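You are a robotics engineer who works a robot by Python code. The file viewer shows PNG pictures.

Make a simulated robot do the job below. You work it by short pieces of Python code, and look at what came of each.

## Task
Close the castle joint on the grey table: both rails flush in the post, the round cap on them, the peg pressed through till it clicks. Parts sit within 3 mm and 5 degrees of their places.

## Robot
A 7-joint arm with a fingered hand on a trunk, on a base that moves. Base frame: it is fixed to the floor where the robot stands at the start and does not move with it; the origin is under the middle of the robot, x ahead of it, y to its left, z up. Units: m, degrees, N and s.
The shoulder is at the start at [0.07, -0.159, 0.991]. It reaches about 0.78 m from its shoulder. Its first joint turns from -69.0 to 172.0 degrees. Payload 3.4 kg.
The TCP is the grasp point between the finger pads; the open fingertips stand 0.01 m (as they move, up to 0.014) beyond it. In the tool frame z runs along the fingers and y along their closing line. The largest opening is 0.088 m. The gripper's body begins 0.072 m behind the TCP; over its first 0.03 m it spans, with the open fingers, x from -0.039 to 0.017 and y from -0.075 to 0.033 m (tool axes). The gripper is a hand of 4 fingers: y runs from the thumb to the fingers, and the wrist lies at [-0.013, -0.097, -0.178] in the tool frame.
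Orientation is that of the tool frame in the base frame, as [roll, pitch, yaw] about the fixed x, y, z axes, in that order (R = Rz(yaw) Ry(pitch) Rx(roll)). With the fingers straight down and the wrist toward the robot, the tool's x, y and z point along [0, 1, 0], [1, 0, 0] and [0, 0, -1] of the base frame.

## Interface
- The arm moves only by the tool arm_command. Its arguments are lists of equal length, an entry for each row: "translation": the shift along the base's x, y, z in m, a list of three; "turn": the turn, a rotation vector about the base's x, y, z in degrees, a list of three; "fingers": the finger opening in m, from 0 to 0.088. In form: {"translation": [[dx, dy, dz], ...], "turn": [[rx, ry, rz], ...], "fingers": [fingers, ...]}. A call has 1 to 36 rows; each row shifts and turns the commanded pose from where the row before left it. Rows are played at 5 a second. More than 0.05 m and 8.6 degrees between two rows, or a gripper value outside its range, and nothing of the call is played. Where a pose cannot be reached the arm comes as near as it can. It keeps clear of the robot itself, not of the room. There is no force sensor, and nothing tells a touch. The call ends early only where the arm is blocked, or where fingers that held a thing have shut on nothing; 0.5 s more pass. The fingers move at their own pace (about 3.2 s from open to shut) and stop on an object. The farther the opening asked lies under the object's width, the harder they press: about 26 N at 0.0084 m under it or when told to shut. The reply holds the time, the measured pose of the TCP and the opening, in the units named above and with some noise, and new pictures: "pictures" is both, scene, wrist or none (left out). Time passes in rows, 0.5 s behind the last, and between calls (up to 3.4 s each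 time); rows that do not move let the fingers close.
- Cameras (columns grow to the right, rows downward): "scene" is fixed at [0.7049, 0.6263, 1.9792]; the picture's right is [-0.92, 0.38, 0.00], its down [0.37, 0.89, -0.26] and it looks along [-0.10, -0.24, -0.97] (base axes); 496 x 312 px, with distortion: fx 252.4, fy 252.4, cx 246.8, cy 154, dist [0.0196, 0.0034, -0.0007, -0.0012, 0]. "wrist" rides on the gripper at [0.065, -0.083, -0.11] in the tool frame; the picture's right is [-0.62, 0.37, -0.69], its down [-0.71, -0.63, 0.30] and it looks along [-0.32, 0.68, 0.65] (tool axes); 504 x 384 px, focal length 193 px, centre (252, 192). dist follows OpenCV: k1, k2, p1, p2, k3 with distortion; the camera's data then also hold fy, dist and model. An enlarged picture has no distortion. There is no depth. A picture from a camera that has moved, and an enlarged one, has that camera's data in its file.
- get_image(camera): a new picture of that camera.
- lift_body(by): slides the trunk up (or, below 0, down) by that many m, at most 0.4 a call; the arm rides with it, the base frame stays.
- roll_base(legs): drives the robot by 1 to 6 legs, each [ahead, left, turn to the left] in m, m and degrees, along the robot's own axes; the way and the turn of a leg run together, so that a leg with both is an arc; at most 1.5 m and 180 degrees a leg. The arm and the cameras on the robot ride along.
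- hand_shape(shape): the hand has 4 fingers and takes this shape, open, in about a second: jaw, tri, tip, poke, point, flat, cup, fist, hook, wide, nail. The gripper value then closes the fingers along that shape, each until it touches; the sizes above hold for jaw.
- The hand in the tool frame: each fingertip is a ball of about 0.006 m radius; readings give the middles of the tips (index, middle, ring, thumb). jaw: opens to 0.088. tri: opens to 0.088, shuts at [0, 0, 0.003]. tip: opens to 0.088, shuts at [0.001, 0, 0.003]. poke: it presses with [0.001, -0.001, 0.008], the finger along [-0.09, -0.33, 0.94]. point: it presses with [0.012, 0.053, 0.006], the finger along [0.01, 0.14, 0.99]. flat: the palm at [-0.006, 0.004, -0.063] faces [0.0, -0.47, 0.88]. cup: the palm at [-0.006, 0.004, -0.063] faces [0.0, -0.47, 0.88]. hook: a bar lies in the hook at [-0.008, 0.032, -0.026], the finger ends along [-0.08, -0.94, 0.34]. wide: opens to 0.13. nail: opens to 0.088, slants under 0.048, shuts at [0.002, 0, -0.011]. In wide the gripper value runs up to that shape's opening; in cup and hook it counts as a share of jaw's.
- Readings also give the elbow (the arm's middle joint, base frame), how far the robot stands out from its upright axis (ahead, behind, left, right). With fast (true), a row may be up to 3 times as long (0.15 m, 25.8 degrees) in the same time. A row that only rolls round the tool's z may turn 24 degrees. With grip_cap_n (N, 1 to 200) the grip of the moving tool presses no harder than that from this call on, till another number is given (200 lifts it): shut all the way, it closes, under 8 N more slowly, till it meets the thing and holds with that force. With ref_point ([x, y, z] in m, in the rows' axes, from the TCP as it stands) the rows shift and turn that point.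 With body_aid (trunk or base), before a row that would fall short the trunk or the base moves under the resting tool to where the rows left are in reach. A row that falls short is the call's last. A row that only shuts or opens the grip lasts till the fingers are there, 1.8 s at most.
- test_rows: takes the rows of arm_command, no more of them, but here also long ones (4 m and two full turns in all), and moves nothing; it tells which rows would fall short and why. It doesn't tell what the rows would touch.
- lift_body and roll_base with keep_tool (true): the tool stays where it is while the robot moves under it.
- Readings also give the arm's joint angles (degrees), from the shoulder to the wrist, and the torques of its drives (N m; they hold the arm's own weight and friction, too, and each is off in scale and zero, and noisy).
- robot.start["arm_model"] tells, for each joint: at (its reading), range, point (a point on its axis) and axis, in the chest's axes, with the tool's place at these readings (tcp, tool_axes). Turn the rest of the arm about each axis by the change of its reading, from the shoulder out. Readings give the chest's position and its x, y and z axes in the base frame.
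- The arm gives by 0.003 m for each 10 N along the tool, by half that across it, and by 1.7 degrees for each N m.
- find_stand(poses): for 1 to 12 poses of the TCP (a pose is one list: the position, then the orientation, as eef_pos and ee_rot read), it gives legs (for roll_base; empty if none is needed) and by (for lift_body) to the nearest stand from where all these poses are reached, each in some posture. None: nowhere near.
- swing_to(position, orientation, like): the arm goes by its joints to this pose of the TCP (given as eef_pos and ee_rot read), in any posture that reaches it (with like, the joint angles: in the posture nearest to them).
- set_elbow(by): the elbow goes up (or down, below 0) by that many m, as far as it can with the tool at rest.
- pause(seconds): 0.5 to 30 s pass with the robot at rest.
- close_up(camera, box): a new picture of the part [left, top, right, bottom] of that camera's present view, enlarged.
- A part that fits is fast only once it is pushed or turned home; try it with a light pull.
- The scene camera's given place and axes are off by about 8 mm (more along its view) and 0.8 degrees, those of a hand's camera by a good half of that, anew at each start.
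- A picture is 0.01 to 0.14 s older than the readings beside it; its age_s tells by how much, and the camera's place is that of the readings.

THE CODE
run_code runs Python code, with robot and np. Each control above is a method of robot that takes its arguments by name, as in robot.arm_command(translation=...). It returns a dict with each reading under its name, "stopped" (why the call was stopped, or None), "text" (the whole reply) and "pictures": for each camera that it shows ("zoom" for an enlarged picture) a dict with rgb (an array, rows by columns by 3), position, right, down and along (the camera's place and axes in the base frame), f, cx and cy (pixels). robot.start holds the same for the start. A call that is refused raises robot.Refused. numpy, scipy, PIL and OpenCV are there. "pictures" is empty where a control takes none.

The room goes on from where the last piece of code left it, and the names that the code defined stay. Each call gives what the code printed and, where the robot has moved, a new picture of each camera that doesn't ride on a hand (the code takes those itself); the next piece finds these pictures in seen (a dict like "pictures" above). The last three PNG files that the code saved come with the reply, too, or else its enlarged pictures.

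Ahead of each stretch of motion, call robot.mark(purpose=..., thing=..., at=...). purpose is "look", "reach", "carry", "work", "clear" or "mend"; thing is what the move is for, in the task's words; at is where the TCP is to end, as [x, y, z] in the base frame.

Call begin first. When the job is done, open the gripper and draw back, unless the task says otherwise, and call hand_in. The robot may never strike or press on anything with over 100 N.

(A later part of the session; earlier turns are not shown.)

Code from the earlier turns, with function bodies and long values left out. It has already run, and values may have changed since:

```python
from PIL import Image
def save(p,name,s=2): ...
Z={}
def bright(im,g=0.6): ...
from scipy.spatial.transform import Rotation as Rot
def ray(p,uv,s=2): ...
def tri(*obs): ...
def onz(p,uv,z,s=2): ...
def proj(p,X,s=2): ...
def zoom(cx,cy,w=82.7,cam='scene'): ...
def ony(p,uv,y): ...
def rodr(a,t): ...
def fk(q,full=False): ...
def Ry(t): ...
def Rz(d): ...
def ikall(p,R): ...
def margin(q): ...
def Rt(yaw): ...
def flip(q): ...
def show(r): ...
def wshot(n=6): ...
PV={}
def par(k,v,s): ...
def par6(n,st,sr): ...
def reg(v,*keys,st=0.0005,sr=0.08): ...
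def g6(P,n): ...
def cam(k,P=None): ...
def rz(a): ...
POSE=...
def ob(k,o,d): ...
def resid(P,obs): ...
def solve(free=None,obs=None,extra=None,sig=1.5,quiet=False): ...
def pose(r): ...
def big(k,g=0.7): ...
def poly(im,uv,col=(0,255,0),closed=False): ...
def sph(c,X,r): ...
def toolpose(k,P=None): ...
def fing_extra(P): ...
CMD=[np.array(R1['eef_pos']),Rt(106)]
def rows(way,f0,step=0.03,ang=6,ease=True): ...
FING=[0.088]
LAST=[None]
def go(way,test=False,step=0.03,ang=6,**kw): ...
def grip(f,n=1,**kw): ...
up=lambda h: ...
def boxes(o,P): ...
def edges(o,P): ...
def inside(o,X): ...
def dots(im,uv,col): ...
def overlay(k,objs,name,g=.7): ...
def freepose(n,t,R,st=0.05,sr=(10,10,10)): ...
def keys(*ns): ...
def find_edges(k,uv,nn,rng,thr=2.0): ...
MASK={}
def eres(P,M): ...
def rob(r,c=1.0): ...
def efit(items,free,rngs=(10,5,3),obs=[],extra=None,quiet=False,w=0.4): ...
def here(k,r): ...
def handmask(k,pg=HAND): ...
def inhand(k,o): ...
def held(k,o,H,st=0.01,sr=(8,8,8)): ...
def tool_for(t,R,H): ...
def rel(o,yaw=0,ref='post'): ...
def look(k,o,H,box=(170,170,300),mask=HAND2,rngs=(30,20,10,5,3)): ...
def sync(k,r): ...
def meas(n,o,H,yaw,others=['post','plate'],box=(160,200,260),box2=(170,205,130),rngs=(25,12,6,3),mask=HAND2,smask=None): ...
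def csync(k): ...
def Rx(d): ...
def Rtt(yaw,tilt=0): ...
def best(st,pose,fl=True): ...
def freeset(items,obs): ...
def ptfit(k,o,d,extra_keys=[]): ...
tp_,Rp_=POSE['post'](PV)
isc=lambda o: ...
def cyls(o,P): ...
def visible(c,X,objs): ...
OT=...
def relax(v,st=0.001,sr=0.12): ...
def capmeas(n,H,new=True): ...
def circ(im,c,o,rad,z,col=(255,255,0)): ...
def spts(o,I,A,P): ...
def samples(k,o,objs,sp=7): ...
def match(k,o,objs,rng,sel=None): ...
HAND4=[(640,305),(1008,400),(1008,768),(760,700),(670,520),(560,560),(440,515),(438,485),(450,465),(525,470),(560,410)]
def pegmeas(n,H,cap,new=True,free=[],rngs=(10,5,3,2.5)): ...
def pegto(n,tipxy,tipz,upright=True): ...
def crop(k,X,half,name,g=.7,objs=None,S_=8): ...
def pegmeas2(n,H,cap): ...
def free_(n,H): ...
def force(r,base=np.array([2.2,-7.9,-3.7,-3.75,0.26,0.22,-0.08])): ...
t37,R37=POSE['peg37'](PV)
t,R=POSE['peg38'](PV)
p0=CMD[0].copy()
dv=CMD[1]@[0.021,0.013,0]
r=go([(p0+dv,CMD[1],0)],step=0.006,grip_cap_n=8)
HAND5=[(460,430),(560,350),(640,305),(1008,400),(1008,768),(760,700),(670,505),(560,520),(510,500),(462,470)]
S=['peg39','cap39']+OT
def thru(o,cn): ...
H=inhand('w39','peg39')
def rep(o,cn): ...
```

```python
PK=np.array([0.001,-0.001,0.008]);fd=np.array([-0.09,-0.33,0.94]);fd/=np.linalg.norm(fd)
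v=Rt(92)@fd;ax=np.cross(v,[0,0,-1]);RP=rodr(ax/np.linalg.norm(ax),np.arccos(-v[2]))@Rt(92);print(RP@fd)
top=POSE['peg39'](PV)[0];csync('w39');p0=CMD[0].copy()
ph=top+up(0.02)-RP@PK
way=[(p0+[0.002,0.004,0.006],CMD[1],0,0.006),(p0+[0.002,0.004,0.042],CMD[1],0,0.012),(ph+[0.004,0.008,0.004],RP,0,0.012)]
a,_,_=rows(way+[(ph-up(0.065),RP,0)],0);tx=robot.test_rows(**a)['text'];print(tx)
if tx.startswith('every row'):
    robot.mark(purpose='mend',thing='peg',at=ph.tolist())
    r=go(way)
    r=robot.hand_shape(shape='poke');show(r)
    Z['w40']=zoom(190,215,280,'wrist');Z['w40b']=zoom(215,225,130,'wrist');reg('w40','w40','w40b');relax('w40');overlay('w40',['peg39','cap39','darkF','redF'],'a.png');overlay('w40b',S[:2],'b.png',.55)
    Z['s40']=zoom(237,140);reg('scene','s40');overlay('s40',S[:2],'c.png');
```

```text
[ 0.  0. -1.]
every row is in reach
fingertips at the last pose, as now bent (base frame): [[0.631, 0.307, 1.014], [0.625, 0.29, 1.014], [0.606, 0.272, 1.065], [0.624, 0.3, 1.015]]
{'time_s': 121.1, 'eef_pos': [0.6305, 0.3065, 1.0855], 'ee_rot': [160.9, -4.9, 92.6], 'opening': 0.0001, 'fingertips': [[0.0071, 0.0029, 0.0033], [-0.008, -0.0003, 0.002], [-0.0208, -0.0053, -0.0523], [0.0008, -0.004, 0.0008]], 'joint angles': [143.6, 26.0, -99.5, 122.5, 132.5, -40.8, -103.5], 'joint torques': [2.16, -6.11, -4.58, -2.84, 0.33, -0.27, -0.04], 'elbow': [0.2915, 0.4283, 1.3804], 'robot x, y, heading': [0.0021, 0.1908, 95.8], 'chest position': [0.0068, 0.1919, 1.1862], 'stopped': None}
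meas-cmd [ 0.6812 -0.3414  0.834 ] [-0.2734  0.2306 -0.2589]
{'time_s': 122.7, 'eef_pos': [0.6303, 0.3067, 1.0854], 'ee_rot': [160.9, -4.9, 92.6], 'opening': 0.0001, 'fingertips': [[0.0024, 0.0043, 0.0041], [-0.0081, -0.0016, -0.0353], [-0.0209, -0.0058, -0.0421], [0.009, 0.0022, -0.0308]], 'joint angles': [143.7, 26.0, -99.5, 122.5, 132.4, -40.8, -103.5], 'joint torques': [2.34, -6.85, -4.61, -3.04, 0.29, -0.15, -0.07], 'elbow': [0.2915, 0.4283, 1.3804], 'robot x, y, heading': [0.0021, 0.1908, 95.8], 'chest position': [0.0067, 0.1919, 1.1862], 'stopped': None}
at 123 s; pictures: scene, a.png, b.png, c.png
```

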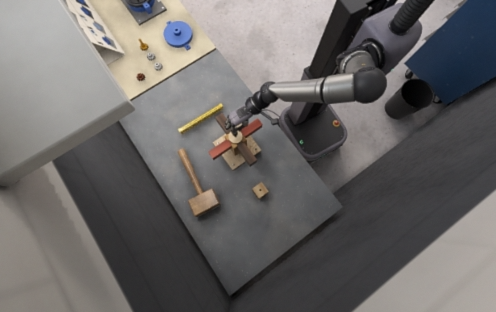

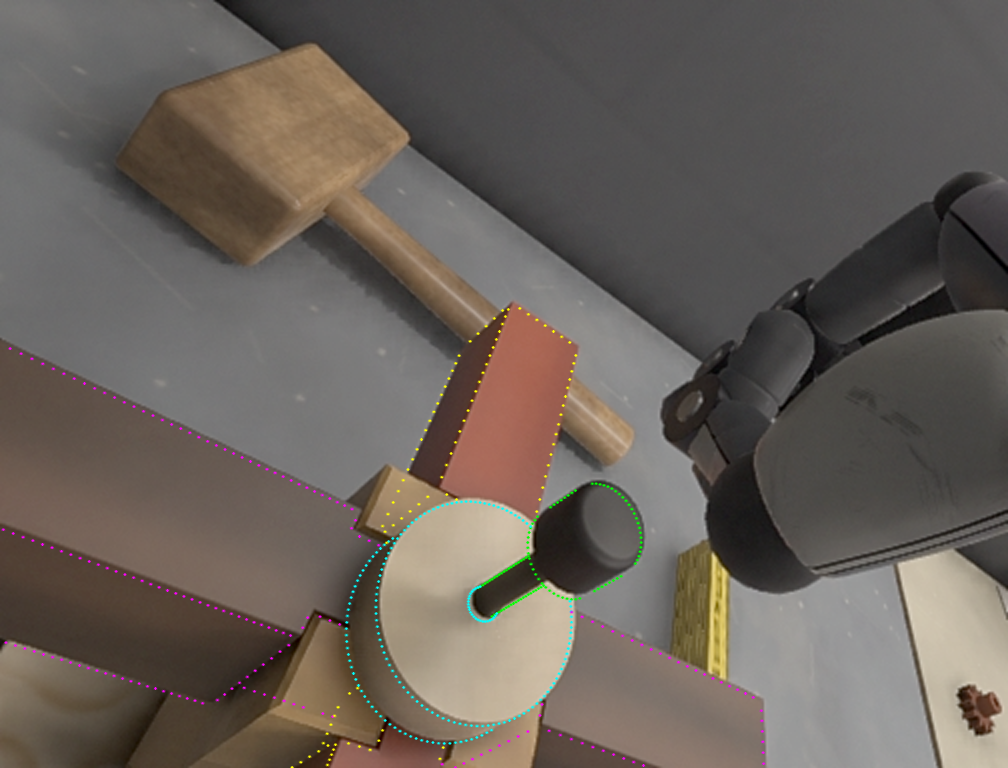

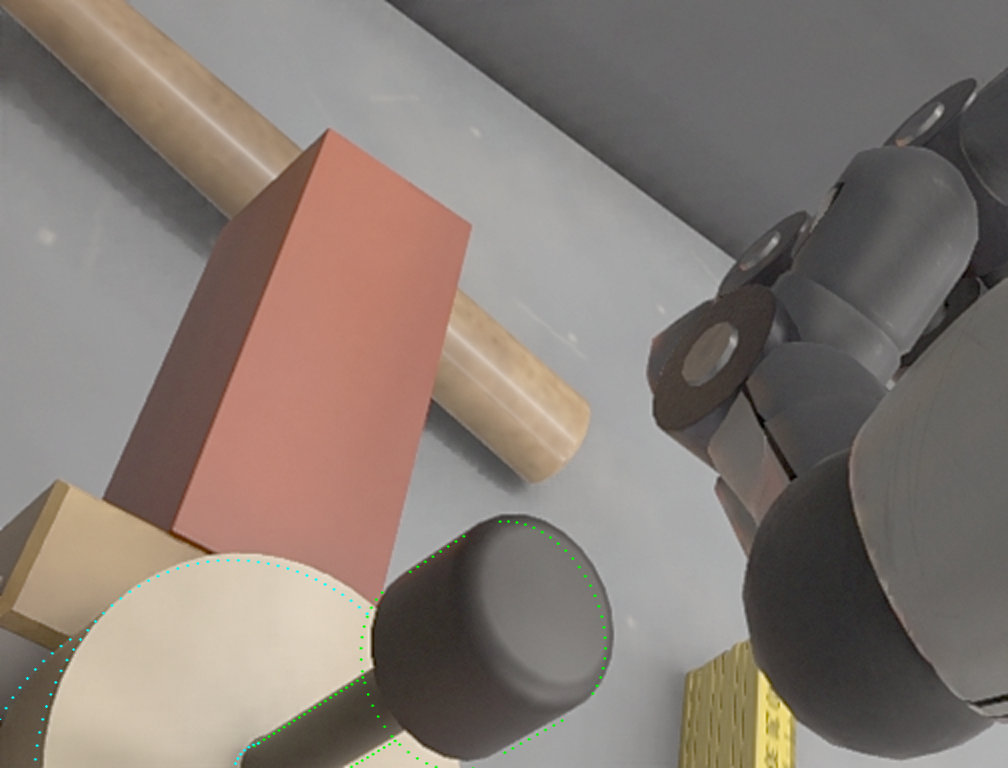

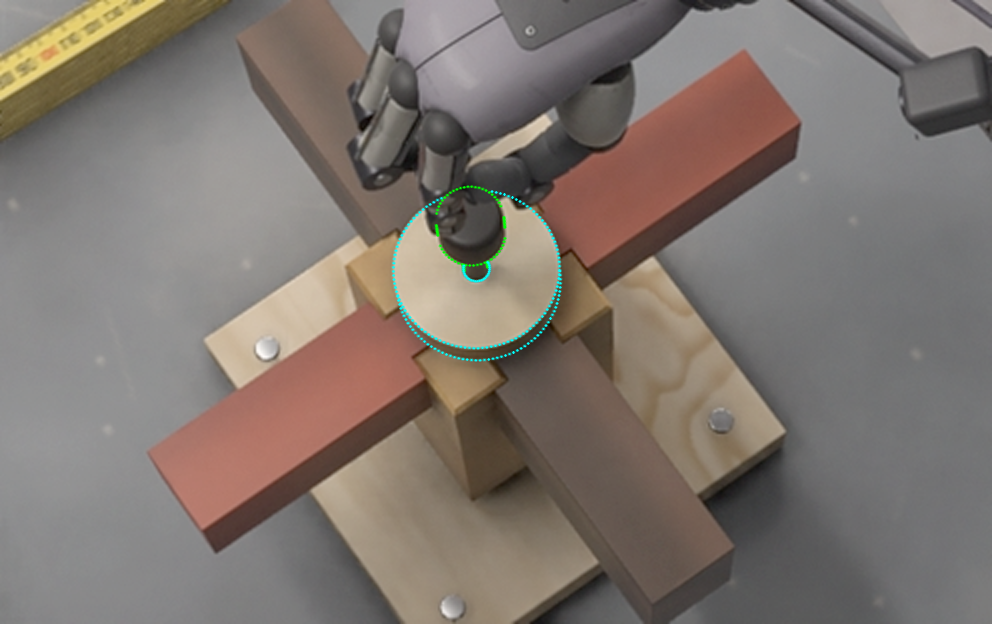

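```python
HAND6=[(460,430),(490,400),(560,350),(640,305),(1008,400),(1008,768),(760,700),(670,515),(560,540),(505,535),(462,470)]
handmask('w40',HAND6);S=['peg39','cap39']+OT
efit([('w40',x,S) for x in OT],keys('w40'),rngs=(16,8,4,3),quiet=True);csync('w40');print(CMD[0])
FTIP=np.array([0.0022,0.0035,0.0038])
def finger_at(x,y,ztop): return tp_+Rp_@[x/1000,y/1000,ztop/1000+0.006]-RP@FTIP
BASE=np.array([2.25,-6.5,-4.6,-2.95,0.31,-0.2,-0.055])
robot.mark(purpose='work',thing='peg',at=finger_at(0,0,30).tolist())
r=go([(finger_at(-1,-1,72),RP,0,0.008),(finger_at(-1,-1,64),RP,0),(finger_at(-0.4,-0.4,49),RP,0)],step=0.004,grip_cap_n=200);force(r,BASE)
def pressmeas(n,ztop,cap):
    k=f'w{n}';o=f'peg{n}';s=f's{n}';cn=f'cap{n}'
    Z[k]=zoom(180,225,280,'wrist');Z[k+'b']=zoom(205,240,110,'wrist');reg(k,k,k+'b');Z[s]=zoom(237,140);reg('scene',s)
    relax(k);[handmask(kk,HAND6) for kk in (k,k+'b')]
    freepose(cn,POSE[cap](PV)[0],np.eye(3),(0.002,0.002,0.0001),(.1,.1,.01));freepose(o,tp_+up(0.05),np.eye(3));S=[o,cn]+OT
    efit([(k,x,S) for x in OT],keys(k),rngs=(16,8,4,3),quiet=True)
    p,R=toolpose(k);ft=Rp_.T@(p+R@LAST[0]['fingertips'][0]-tp_)*1000;print('finger ball',ft)
    freepose(o,tp_+up((ztop or ft[2]-4.5)/1000),np.eye(3),(0.001,0.001,0.005),(1,1,0.01))
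    efit([(kk,cn,S) for kk in (k,k+'b',s)],keys(cn),rngs=(10,5,2.5),quiet=True)
    efit([(kk,o,S) for kk in (k,k+'b')],keys(o),rngs=(14,8,4,2.5),quiet=True,extra=thru(o,cn))
    rep(o,cn);print('tool-cmd',Rp_.T@(p-CMD[0])*1000)
    overlay(k+'b',[o,cn],'a.png',.55);overlay(s,[cn,'darkF','redF'],'b.png')
pressmeas(41,None,'cap39')
```

```text
[('w40', 'post', 92, 0.49), ('w40', 'plate', 1, 0.11), ('w40', 'darkF', 220, 0.39), ('w40', 'redF', 115, 0.16)]
[0.6305 0.3072 1.0847]
{'time_s': 125.5, 'eef_pos': [0.6229, 0.2988, 1.0514], 'ee_rot': [160.3, -5.5, 92.8], 'opening': 0.0001, 'fingertips': [[0.0019, 0.0012, 0.0028], [-0.0079, -0.0036, -0.0399], [-0.0204, -0.006, -0.0464], [0.0053, -0.003, -0.0352]], 'joint angles': [141.3, 31.3, -96.5, 124.5, 141.3, -46.4, -110.3], 'joint torques': [2.32, -2.23, -1.98, -0.28, -0.74, 0.59, -0.24], 'elbow': [0.3105, 0.433, 1.3648], 'robot x, y, heading': [0.0021, 0.1908, 95.8], 'chest position': [0.0065, 0.1918, 1.1874], 'stopped': None}
meas-cmd [-1.0191 -0.7827  5.438 ] [ 0.3551 -0.337  -0.1134]
push force est [ -0.1477  -0.241  -10.1907]
[('w41', 'post', 157, 0.47), ('w41', 'plate', 22, 0.42), ('w41', 'darkF', 319, 0.26), ('w41', 'redF', 193, 0.35)]
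finger ball [-3.3448 -1.1034 60.0072]
[('w41', 'cap41', 164, 0.26), ('w41b', 'cap41', 145, 0.38), ('s41', 'cap41', 161, 0.31)]
[('w41', 'peg41', 66, 0.74), ('w41b', 'peg41', 68, 0.46)]
post frame: cap [-0.091  -0.8912 14.3774] tip [  0.4116  -0.1025 -37.8815] top [-0.3587 -1.6876 54.2735] head gap 24.30699270161596
tool-cmd [-0.4436 -0.8325  4.826 ]
at 126 s; pictures: scene, a.png, b.png
```

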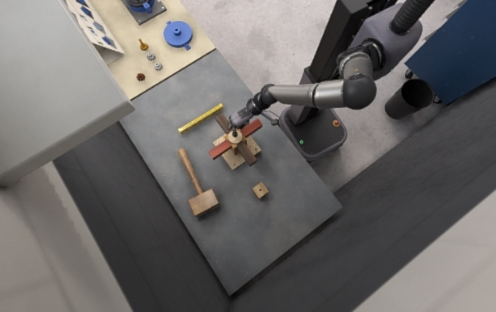

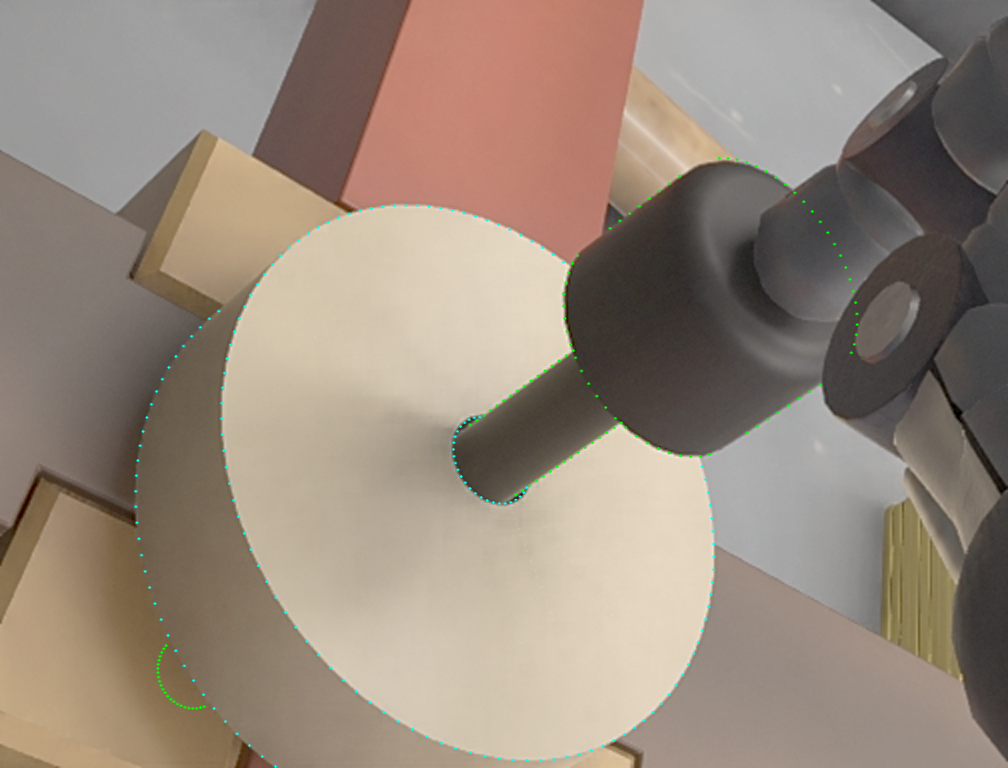

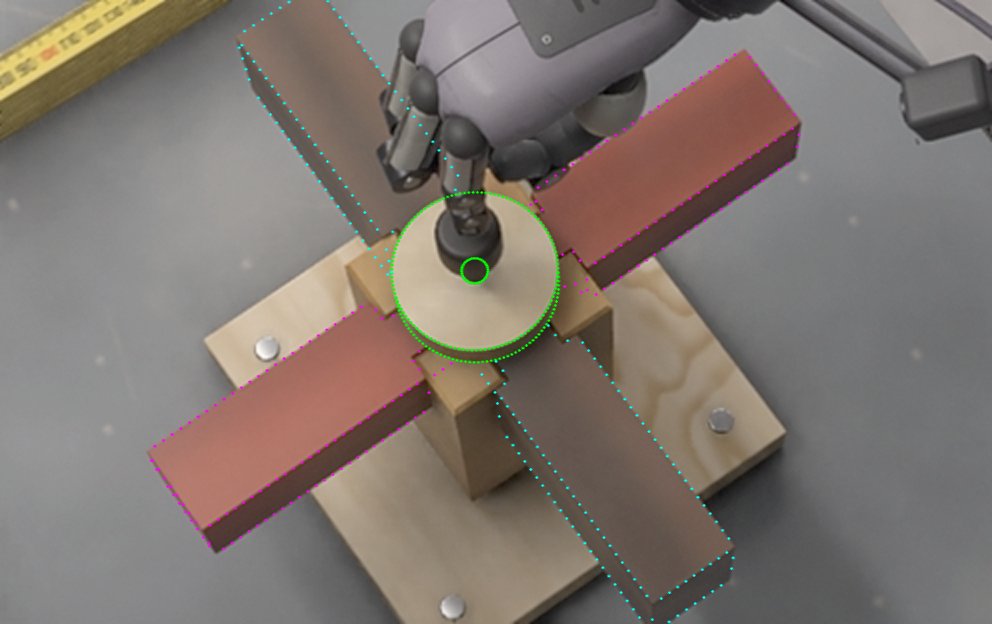

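```python
r=go([(finger_at(0.2,0.9,41),RP,0),(finger_at(0.3,1.1,31),RP,0)],step=0.003);force(r,BASE)
pressmeas(42,None,'cap41')
```

```text
{'time_s': 127.8, 'eef_pos': [0.6233, 0.3003, 1.0333], 'ee_rot': [160.3, -5.5, 92.8], 'opening': 0.0001, 'fingertips': [[0.0019, 0.0012, 0.0028], [-0.0079, -0.0036, -0.0399], [-0.0204, -0.006, -0.0464], [0.0053, -0.003, -0.0352]], 'joint angles': [139.3, 33.6, -93.7, 124.4, 145.3, -47.7, -112.4], 'joint torques': [2.3, -2.46, -1.66, -0.38, -0.69, 0.45, -0.18], 'elbow': [0.3222, 0.4345, 1.3515], 'robot x, y, heading': [0.0021, 0.1908, 95.8], 'chest position': [0.0063, 0.1916, 1.1874], 'stopped': None}
meas-cmd [-0.9695 -0.9005  5.338 ] [ 0.3551 -0.337  -0.1134]
push force est [-0.7262  0.4136 -9.2169]
[('w42', 'post', 171, 0.56), ('w42', 'plate', 31, 0.35), ('w42', 'darkF', 335, 0.3), ('w42', 'redF', 221, 0.33)]
finger ball [-3.0431  0.8718 42.3195]
[('w42', 'cap42', 152, 0.22), ('w42b', 'cap42', 152, 0.48), ('s42', 'cap42', 149, 0.27)]
[('w42', 'peg42', 34, 0.65), ('w42b', 'peg42', 34, 0.59)]
post frame: cap [ 0.0319 -0.5553 14.3831] tip [ -0.1501  -1.007  -55.1654] top [ 0.5326  0.1008 36.9973] head gap 7.025185207226947
tool-cmd [-0.8381 -0.3548  5.1448]
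at 128 s; pictures: scene, a.png, b.png
```

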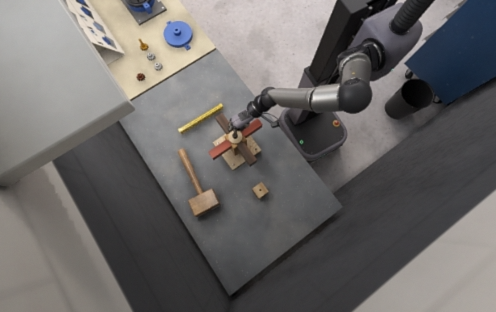

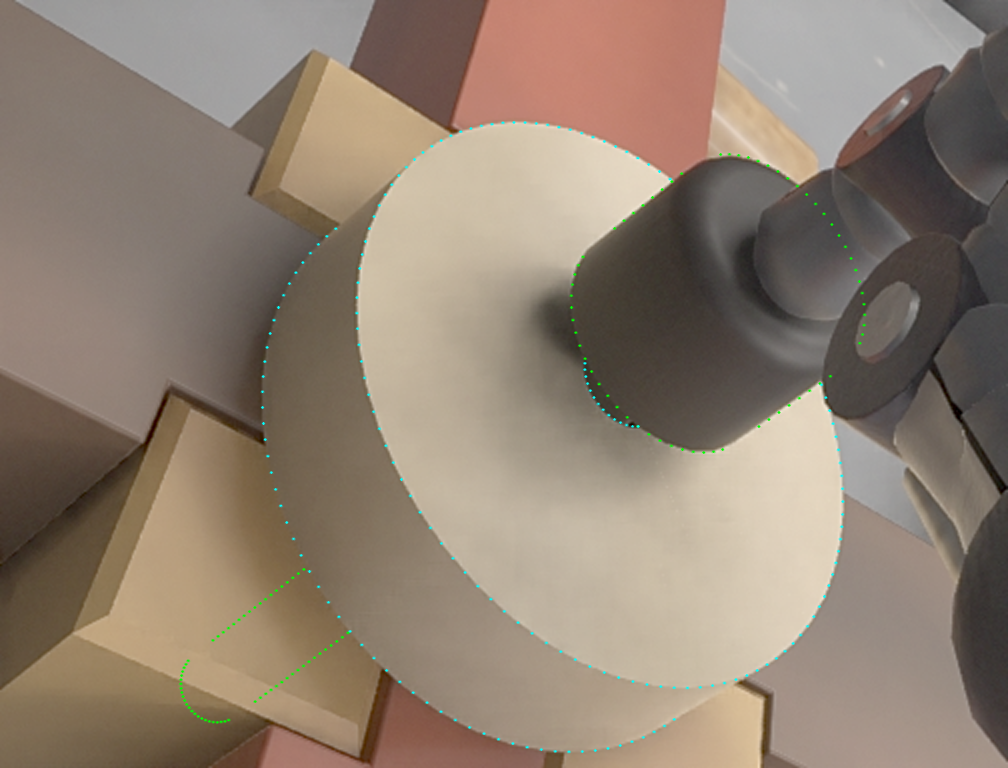

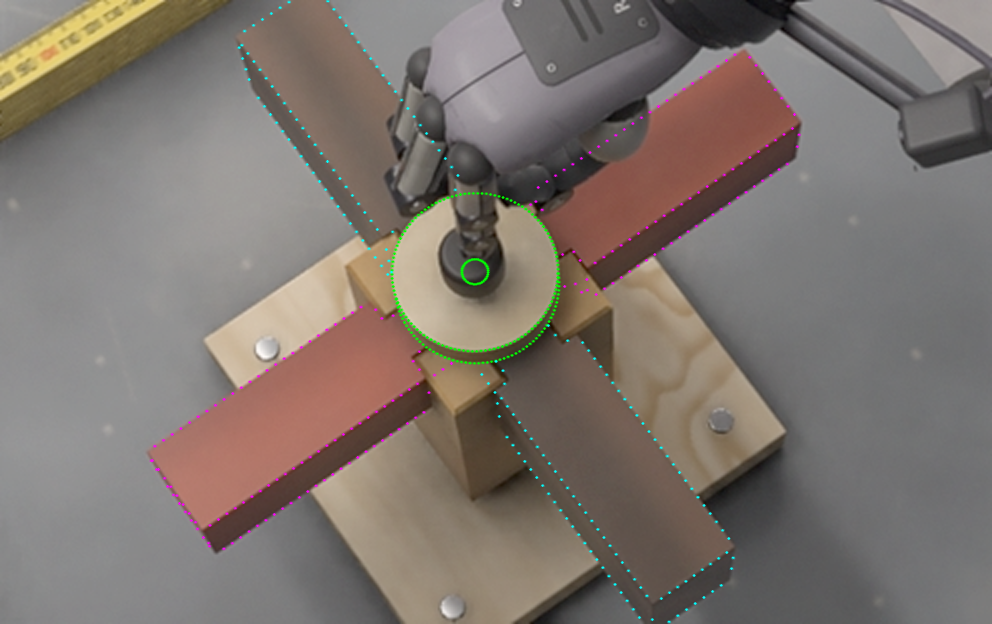

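```python
r=go([(finger_at(0.3,1.1,19),RP,0)],step=0.002);force(r,BASE)
pressmeas(43,None,'cap42')
```

```text
{'time_s': 130.2, 'eef_pos': [0.6216, 0.3003, 1.0269], 'ee_rot': [159.6, -5.3, 93.0], 'opening': 0.0001, 'fingertips': [[0.0019, 0.0012, 0.0028], [-0.008, -0.0026, -0.0405], [-0.0204, -0.006, -0.0464], [0.0053, -0.003, -0.0352]], 'joint angles': [137.9, 34.9, -92.1, 124.3, 147.9, -49.0, -113.9], 'joint torques': [2.72, 0.61, 1.18, 1.29, -1.75, 1.16, -0.28], 'elbow': [0.3252, 0.4366, 1.3456], 'robot x, y, heading': [0.002, 0.1908, 95.8], 'chest position': [0.0037, 0.1908, 1.1863], 'stopped': None}
meas-cmd [-2.6695 -0.9005 10.938 ] [ 0.1917 -1.0428  0.0234]
push force est [ -0.5832   1.1553 -18.8413]
[('w43', 'post', 177, 0.71), ('w43', 'plate', 35, 0.52), ('w43', 'darkF', 346, 0.25), ('w43', 'redF', 225, 0.4)]
finger ball [-4.2147  1.1991 35.4349]
[('w43', 'cap43', 126, 0.22), ('w43b', 'cap43', 132, 0.36), ('s43', 'cap43', 140, 0.28)]
[('w43', 'peg43', 13, 0.57), ('w43b', 'peg43', 13, 0.36)]
post frame: cap [ 0.0314 -0.5192 14.3923] tip [  0.1513  -0.4886 -62.7137] top [ 0.2388 -0.1536 29.4575] head gap -0.5238771312379153
tool-cmd [-2.0288 -0.0242 10.2404]
at 130 s; pictures: scene, a.png, b.png
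```

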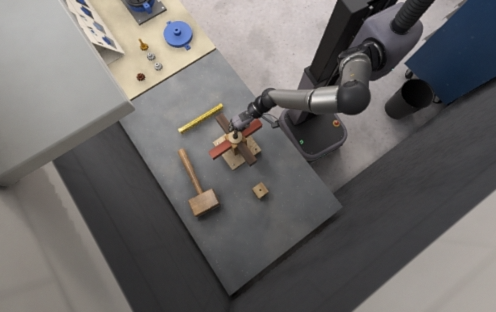

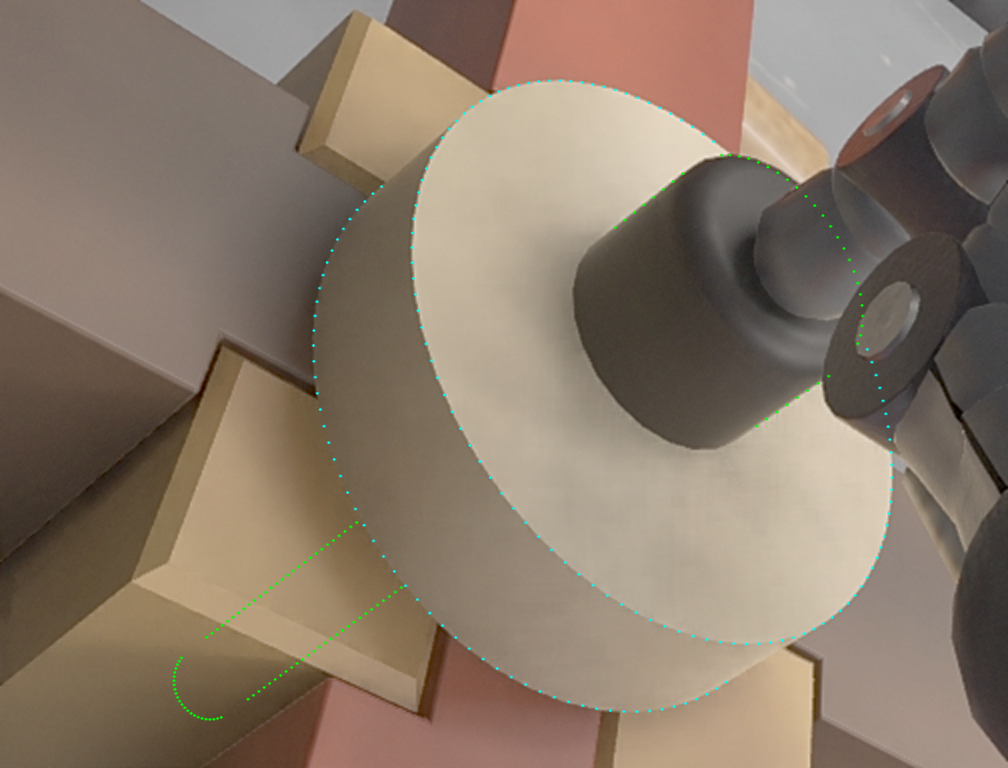

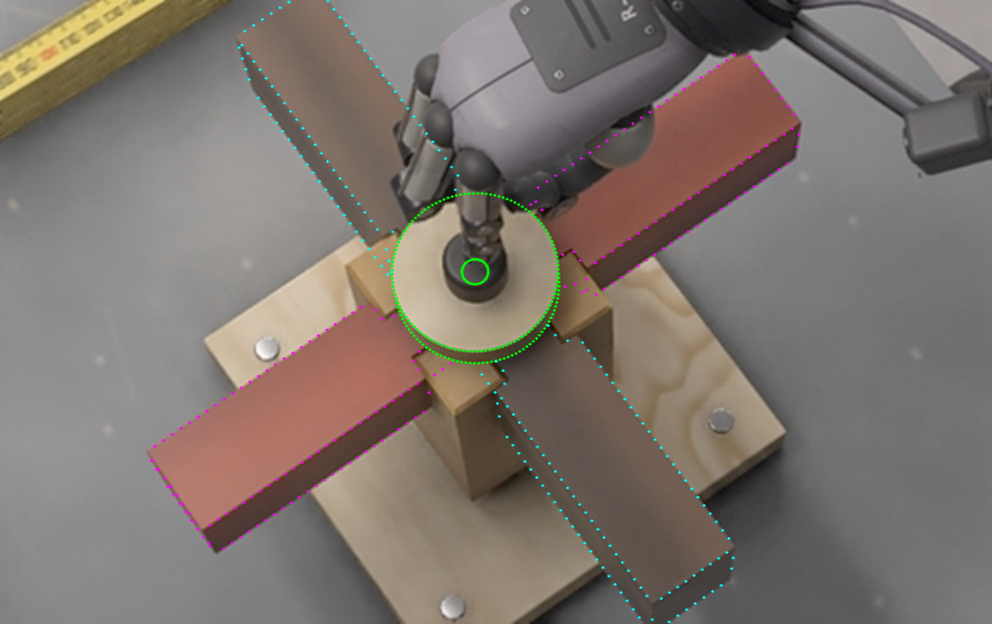

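```python
def headgap(k,cn):
    ct=POSE[cn](PV)[0];freepose('pegX',ct+up(PV['gH']+0.0005),np.eye(3),(0.0004,0.0004,0.005),(.3,.3,0.01))
    for rng in (8,4,2.5):
        m=match(k,'pegX',['pegX'],rng);ok=np.isin(m[2],(0,3));M=[(m[0],m[1],*[x[ok] for x in m[2:]])]
        solve(keys('pegX'),[],lambda P:0.4*rob(np.concatenate(eres(P,M))),quiet=True)
    t=POSE['pegX'](PV)[0];print(k,'head bottom vs cap top',Rp_.T@(t-up(PV['gH'])-ct)*1000,ok.sum())
headgap('w43b','cap43')
r=go([(finger_at(1.6,1.1,13),RP,0)],step=0.002);force(r,BASE)
pressmeas(44,30,'cap43');headgap('w44b','cap44')
```

```text
w43b head bottom vs cap top [ 0.21    0.3446 -0.3036] 35
{'time_s': 132.1, 'eef_pos': [0.6225, 0.2993, 1.0272], 'ee_rot': [159.2, -5.2, 92.8], 'opening': 0.0001, 'fingertips': [[0.003, -0.0005, 0.0016], [-0.008, -0.0026, -0.0405], [-0.0204, -0.006, -0.0464], [0.0053, -0.003, -0.0352]], 'joint angles': [137.5, 35.5, -91.9, 123.9, 148.8, -49.4, -114.2], 'joint torques': [3.81, 4.52, 6.07, 3.89, -3.57, 1.72, -0.36], 'elbow': [0.3287, 0.4404, 1.3454], 'robot x, y, heading': [0.0021, 0.1908, 95.8], 'chest position': [0.0018, 0.1899, 1.1873], 'stopped': None}
meas-cmd [-3.0372 -2.1884 17.238 ] [ 0.1097 -1.4461 -0.2118]
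push force est [ -2.9609   4.7    -31.7107]
[('w44', 'post', 172, 0.61), ('w44', 'plate', 31, 0.4), ('w44', 'darkF', 344, 0.27), ('w44', 'redF', 226, 0.44)]
finger ball [-4.875   0.6278 36.2611]
[('w44', 'cap44', 124, 0.24), ('w44b', 'cap44', 133, 0.34), ('s44', 'cap44', 138, 0.26)]
[('w44', 'peg44', 17, 0.6), ('w44b', 'peg44', 17, 0.37)]
post frame: cap [ 0.0299 -0.57   14.3915] tip [  0.2123  -0.4787 -62.687 ] top [ 0.2324 -0.2426 29.4846] head gap -0.49596880162128265
tool-cmd [-2.2051 -1.9631 16.4298]
w44b head bottom vs cap top [ 0.2157  0.3099 -0.2901] 37
at 132 s; pictures: scene, a.png, b.png
```

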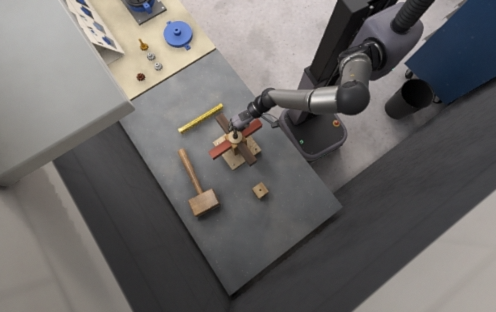

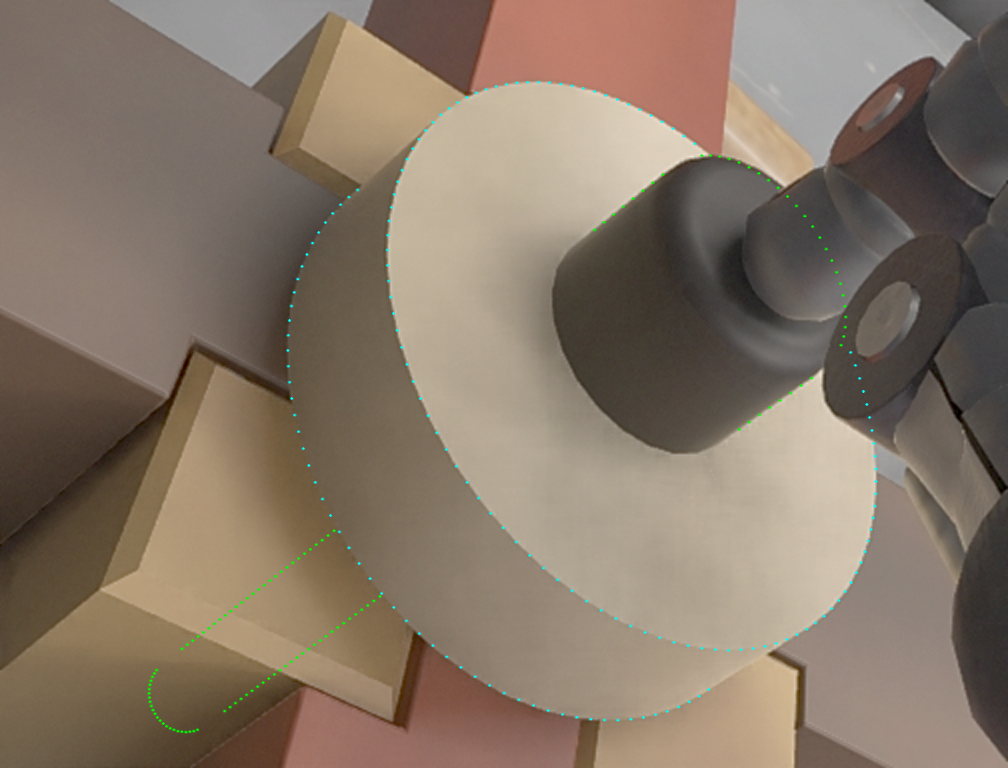

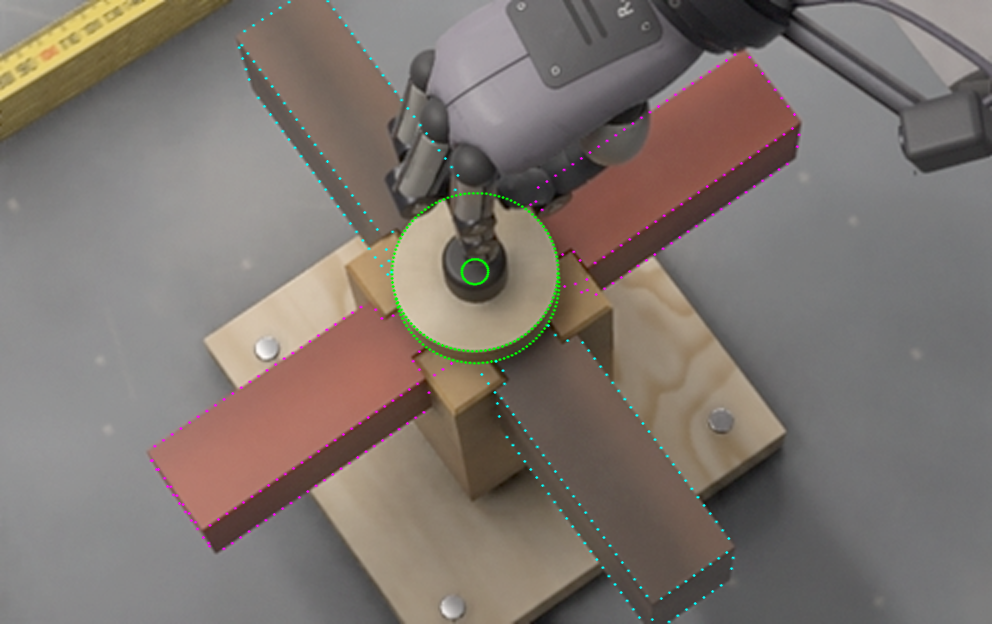

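```python
G=tp_+Rp_@[0.0002,-0.0002,0.0295-0.0035];RG=Rt(92)
robot.mark(purpose='reach',thing='peg',at=G.tolist())
r=go([(finger_at(1,1,36),RP,0,0.007),(G+up(0.028),RG,0,0.008)],ang=6)
r=robot.hand_shape(shape='tri');show(r);FING[0]=0.088;LAST[0]=r
HAND6_=HAND6;HAND6=[(500,360),(640,305),(1008,400),(1008,768),(760,700),(670,520),(560,570),(400,625),(385,575),(440,520),(520,480),(545,425)]
pressmeas(45,30,'cap44');headgap('w45b','cap45')
```

```text
{'time_s': 134.9, 'eef_pos': [0.6281, 0.3012, 1.0427], 'ee_rot': [179.9, 0.1, 92.0], 'opening': 0.0001, 'fingertips': [[0.0017, -0.001, 0.0022], [-0.008, -0.0026, -0.0405], [-0.0204, -0.006, -0.0464], [0.0053, -0.003, -0.0352]], 'joint angles': [148.7, 31.4, -98.0, 110.1, 91.7, -29.8, -72.0], 'joint torques': [1.46, -8.23, -4.62, -3.56, 0.12, 0.01, -0.04], 'elbow': [0.3148, 0.4075, 1.3846], 'robot x, y, heading': [0.0021, 0.1908, 95.8], 'chest position': [0.0076, 0.1921, 1.1874], 'stopped': None}
meas-cmd [-0.7942 -1.3461 -0.0437] [-0.0964 -0.1034  0.0001]
{'time_s': 135.8, 'eef_pos': [0.6284, 0.301, 1.043], 'ee_rot': [179.9, 0.1, 92.0], 'opening': 0.0796, 'fingertips': [[0.0057, 0.0431, 0.0035], [-0.0074, 0.0424, 0.004], [-0.0204, -0.006, -0.0464], [0.0004, -0.0457, 0.0017]], 'joint angles': [148.7, 31.4, -98.0, 110.1, 91.7, -29.9, -71.9], 'joint torques': [2.11, -8.01, -4.26, -3.25, 0.19, 0.11, -0.07], 'elbow': [0.3126, 0.4085, 1.381], 'robot x, y, heading': [0.0021, 0.1908, 95.8], 'chest position': [0.0076, 0.192, 1.1874], 'stopped': None}
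[('w45', 'post', 97, 0.58), ('w45', 'plate', 75, 0.21), ('w45', 'darkF', 274, 0.46), ('w45', 'redF', 237, 0.31)]
finger ball [43.4818 -3.4792 50.8309]
[('w45', 'cap45', 144, 0.27), ('w45b', 'cap45', 143, 0.26), ('s45', 'cap45', 145, 0.24)]
[('w45', 'peg45', 40, 0.48), ('w45b', 'peg45', 40, 0.39)]
post frame: cap [-0.0578 -0.613  14.3764] tip [  0.2799  -0.9119 -63.1714] top [ 0.0358 -0.3675 28.9985] head gap -0.9669594804693205
tool-cmd [-0.1402 -0.884   0.1689]
w45b head bottom vs cap top [ 0.0869  0.2389 -0.5583] 40
at 136 s; pictures: scene, a.png, b.png
```

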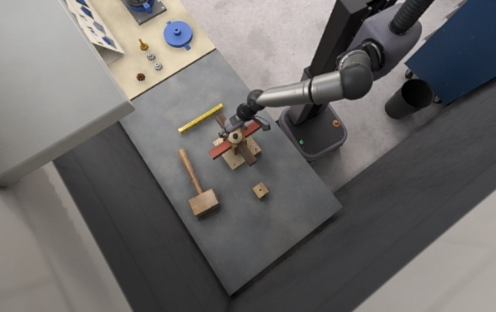

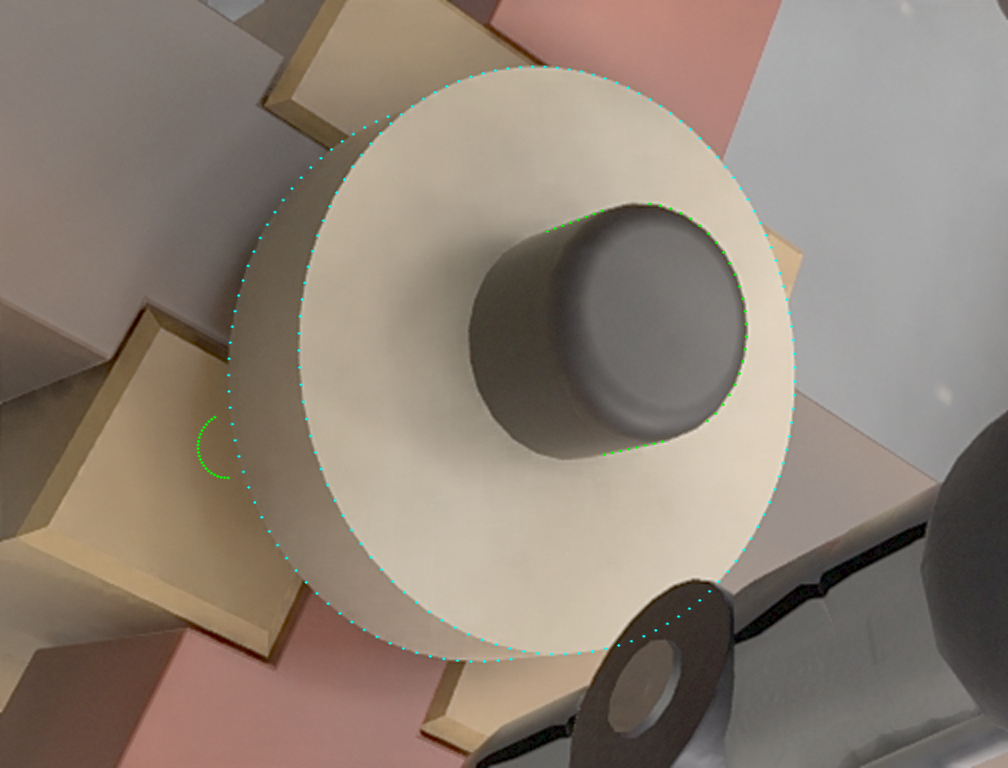

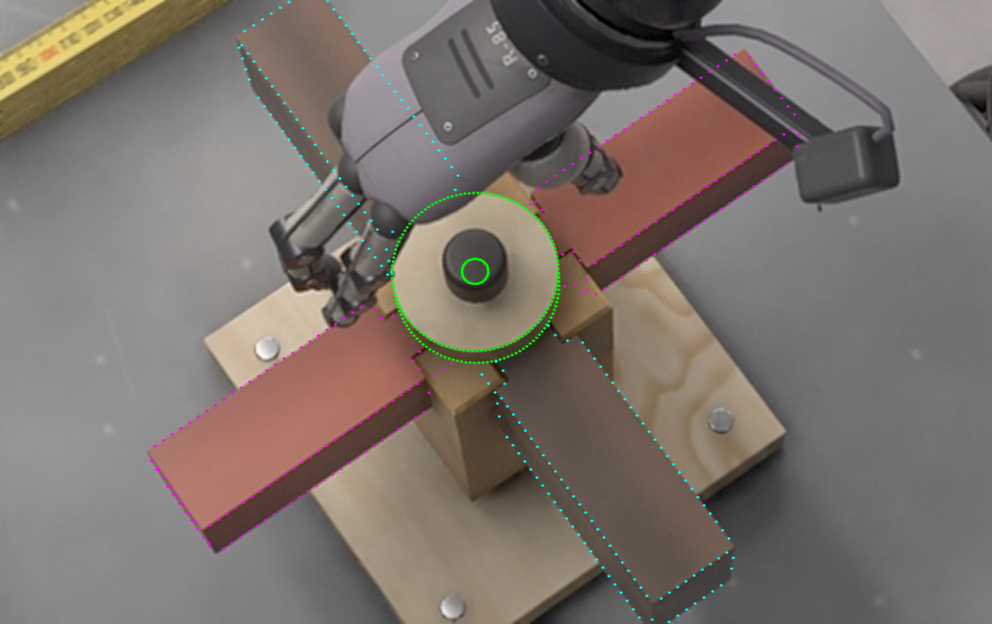

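```python
csync('w45');G=tp_+Rp_@[0.0,-0.0002,0.0263]
r=go([(G+up(0.012),RG,0.055),(G,RG,0.04,0.005)],step=0.007)
r=grip(0.0,2,grip_cap_n=10);B2=np.array(r['joint torques'])
HAND6=HAND4
pressmeas(46,29.5,'cap45');headgap('w46b','cap46')
if 0.011<r['opening']<0.022:
    robot.mark(purpose='work',thing='peg',at=(G+up(0.004)).tolist())
    r=go([(G+up(0.004),RG,0)],step=0.002);force(r,B2)
    pressmeas(47,29.5,'cap46');headgap('w47b','cap47')
```

```text
{'time_s': 138.0, 'eef_pos': [0.6283, 0.3026, 1.0157], 'ee_rot': [179.9, 0.1, 92.0], 'opening': 0.0375, 'fingertips': [[0.0067, 0.0241, 0.0026], [-0.006, 0.0241, 0.0045], [-0.0206, -0.0071, -0.0468], [-0.0005, -0.025, 0.0022]], 'joint angles': [149.5, 34.6, -95.2, 110.6, 99.9, -27.1, -80.3], 'joint torques': [1.67, -7.99, -4.1, -3.16, 0.2, 0.03, -0.07], 'elbow': [0.3284, 0.4002, 1.3724], 'robot x, y, heading': [0.0021, 0.1908, 95.8], 'chest position': [0.0076, 0.192, 1.1874], 'stopped': None}
meas-cmd [-0.3991  0.0982  0.6563] [-0.0964 -0.1034  0.0001]
{'time_s': 140.2, 'eef_pos': [0.6281, 0.3025, 1.0156], 'ee_rot': [179.9, 0.1, 92.0], 'opening': 0.0156, 'fingertips': [[0.007, 0.0133, 0.0024], [-0.0065, 0.0109, 0.0035], [-0.0217, -0.0059, -0.0512], [-0.0002, -0.0159, 0.0021]], 'joint angles': [149.4, 34.5, -95.2, 110.7, 100.0, -27.1, -80.4], 'joint torques': [1.91, -9.08, -3.61, -3.25, 0.2, -0.21, -0.03], 'elbow': [0.3284, 0.4002, 1.3724], 'robot x, y, heading': [0.0021, 0.1908, 95.8], 'chest position': [0.0078, 0.1917, 1.1874], 'stopped': None}
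[('w46', 'post', 131, 0.63), ('w46', 'plate', 86, 0.23), ('w46', 'darkF', 332, 0.33), ('w46', 'redF', 263, 0.38)]
finger ball [14.1086  4.1805 23.6593]
[('w46', 'cap46', 130, 0.3), ('w46b', 'cap46', 108, 0.33), ('s46', 'cap46', 111, 0.24)]
[('w46', 'peg46', 25, 0.5), ('w46b', 'peg46', 19, 0.44)]
post frame: cap [-0.0518 -0.6218 14.366 ] tip [  0.3205  -0.6204 -62.834 ] top [-0.0684 -0.5424 29.337 ] head gap -0.6181096190238655
tool-cmd [-0.2695 -0.0195 -0.283 ]
w46b head bottom vs cap top [ 0.2059  0.26   -0.5232] 19
{'time_s': 141.7, 'eef_pos': [0.6275, 0.3024, 1.0179], 'ee_rot': [179.9, 0.1, 92.0], 'opening': 0.0134, 'fingertips': [[0.0071, 0.0116, 0.0026], [-0.0086, 0.0111, 0.004], [-0.0211, -0.0039, -0.055], [-0.0006, -0.0153, 0.0018]], 'joint angles': [149.5, 34.1, -95.4, 110.8, 99.2, -27.2, -79.7], 'joint torques': [1.82, -10.69, -4.57, -4.42, 0.45, -0.09, 0.0], 'elbow': [0.3262, 0.403, 1.375], 'robot x, y, heading': [0.0021, 0.1908, 95.8], 'chest position': [0.0082, 0.1908, 1.1873], 'stopped': None}
meas-cmd [-1.1991 -0.1018 -1.1437] [-0.0964 -0.1034  0.0001]
push force est [ 0.7725 -0.2609  3.8145]
[('w47', 'post', 134, 0.64), ('w47', 'plate', 85, 0.19), ('w47', 'darkF', 334, 0.37), ('w47', 'redF', 258, 0.36)]
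finger ball [12.4388  4.9749 26.0118]
[('w47', 'cap47', 127, 0.25), ('w47b', 'cap47', 114, 0.31), ('s47', 'cap47', 114, 0.21)]
[('w47', 'peg47', 25, 0.83), ('w47b', 'peg47', 25, 0.87)]
post frame: cap [-0.0285 -0.6355 14.3562] tip [  0.3772  -0.699  -62.8414] top [ 0.0145 -0.4498 29.3295] head gap -0.6157409528293467
tool-cmd [-0.2857  0.3531 -1.7256]
w47b head bottom vs cap top [ 0.22    0.2828 -0.5242] 20
at 142 s; pictures: scene, a.png, b.png
```

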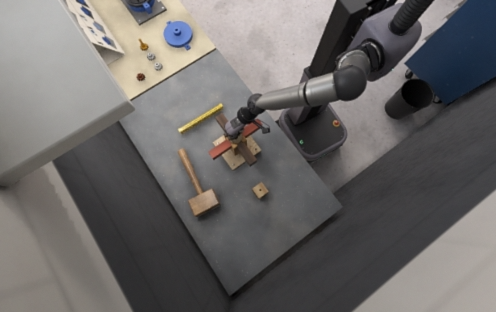

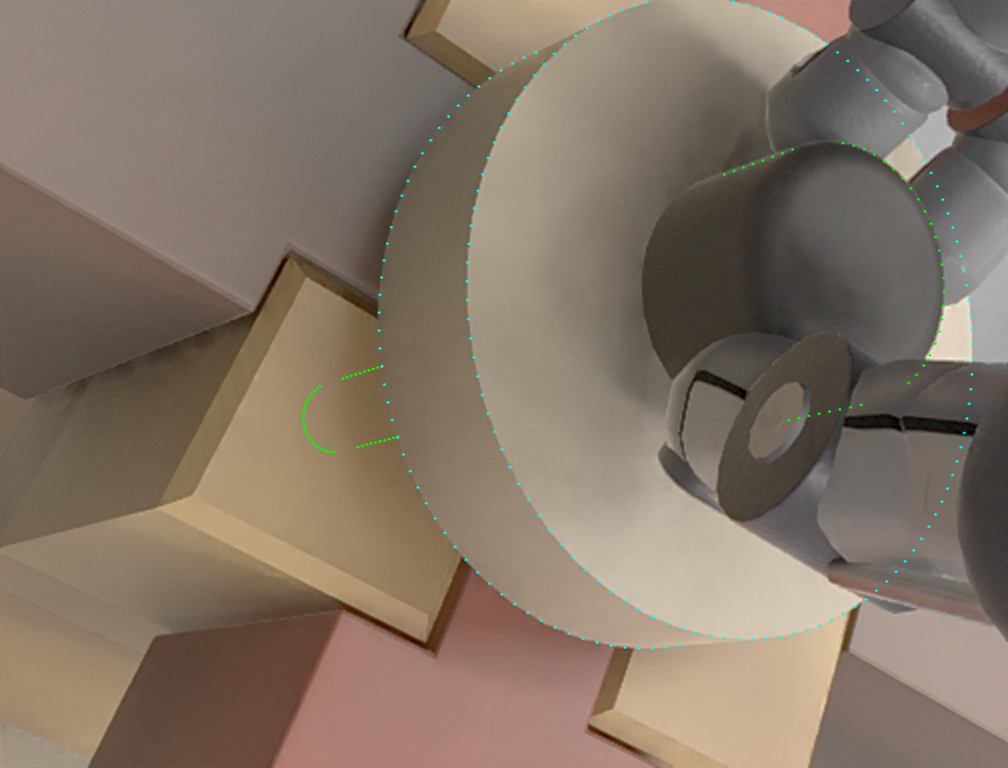

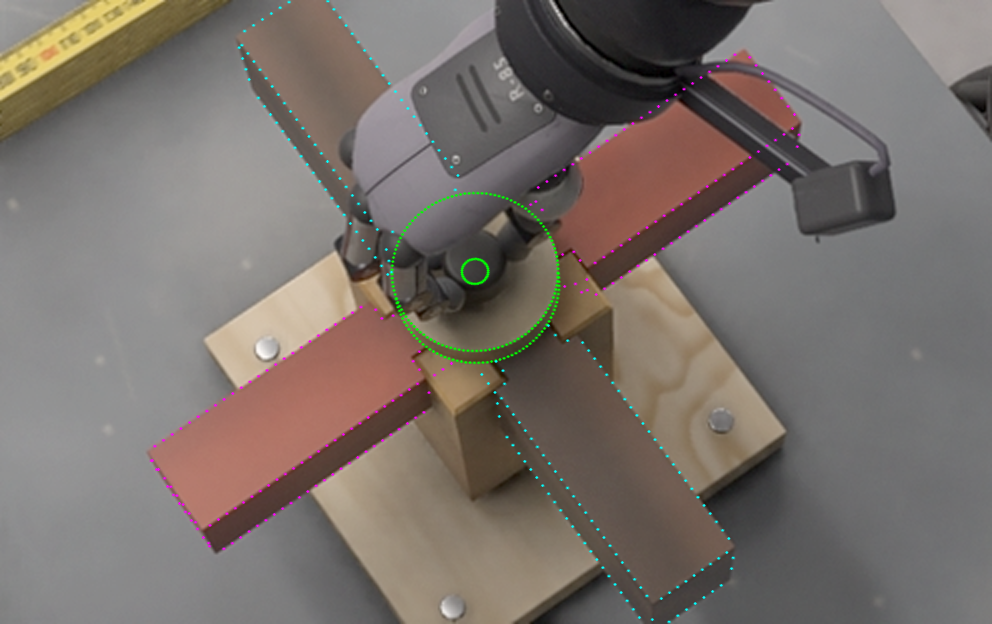

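```python
END=G+[-0.04,-0.10,0.13]
robot.mark(purpose='clear',thing='peg',at=END.tolist())
grip(0.05)
r=go([(G+up(0.05),RG,0.065,0.018),(END,Rt(85),0.088)],step=0.025)
Z['w48']=zoom(120,170,240,'wrist');reg('w48','w48');relax('w48');handmask('w48',HAND6_)
Z['s48']=zoom(237,143);Z['s48all']=zoom(235,185,330);reg('scene','s48','s48all')
S=['cap47']+OT
efit([('w48',x,S) for x in OT],keys('w48'),rngs=(16,8,4,3),quiet=True)
efit([(k,x,S) for k in ('w48','s48') for x in S],keys('w48','darkF','redF','cap47'),rngs=(4,2.5),quiet=True)
rel('darkF',90);rel('redF');rel('cap47')
save(Z['w48'],'a.png');save(Z['s48'],'b.png');Image.fromarray(np.hstack([Z['s2all']['rgb'],Z['s48all']['rgb']])).save('c.png')
```

```text
{'time_s': 143.1, 'eef_pos': [0.6276, 0.3022, 1.0195], 'ee_rot': [179.9, 0.0, 92.0], 'opening': 0.05, 'fingertips': [[0.0076, 0.0297, 0.0038], [-0.0067, 0.0314, 0.0036], [-0.0212, -0.0062, -0.0472], [-0.0003, -0.0322, 0.0032]], 'joint angles': [149.5, 34.0, -95.6, 110.7, 98.7, -27.4, -79.2], 'joint torques': [1.92, -8.19, -4.14, -3.14, 0.18, 0.05, -0.06], 'elbow': [0.3226, 0.4036, 1.3751], 'robot x, y, heading': [0.0021, 0.1908, 95.8], 'chest position': [0.0082, 0.1903, 1.1869], 'stopped': None}
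{'time_s': 145.7, 'eef_pos': [0.5893, 0.2038, 1.1458], 'ee_rot': [-180.0, -0.3, 84.8], 'opening': 0.0827, 'fingertips': [[0.0081, 0.0497, 0.0024], [-0.0071, 0.049, 0.0032], [-0.0212, -0.0062, -0.0472], [-0.0001, -0.0497, 0.0019]], 'joint angles': [152.1, 24.6, -121.6, 112.0, 74.2, -45.1, -61.6], 'joint torques': [0.55, -7.2, -4.66, -4.12, 0.17, 0.09, -0.01], 'elbow': [0.2838, 0.3901, 1.4105], 'robot x, y, heading': [0.0021, 0.1908, 95.8], 'chest position': [0.0079, 0.1901, 1.1871], 'stopped': None}
meas-cmd [0.6009 1.2982 0.7563] [ 0.2988 -0.0267 -0.2   ]
[('w48', 'post', 109, 0.7), ('w48', 'plate', 117, 0.36), ('w48', 'darkF', 304, 0.24), ('w48', 'redF', 177, 0.6)]
[('w48', 'cap47', 180, 0.31), ('w48', 'post', 112, 0.54), ('w48', 'plate', 105, 0.29), ('w48', 'darkF', 305, 0.19), ('w48', 'redF', 177, 0.45), ('s48', 'cap47', 175, 0.32), ('s48', 'post', 91, 0.49), ('s48', 'plate', 193, 0.23), ('s48', 'darkF', 240, 0.25), ('s48', 'redF', 271, 0.15)]
darkF rel post [-0.3132  0.5023  0.1543] [-0.0814 -0.0442 -0.0241]
redF rel post [-0.4484 -0.3158 -0.0083] [ 0.0897 -0.0949  0.0637]
cap47 rel post [ 0.1382 -0.5114 14.4027] [ -0.0136  -0.0092 -12.7964]
at 146 s; pictures: scene, a.png, b.png, c.png
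```

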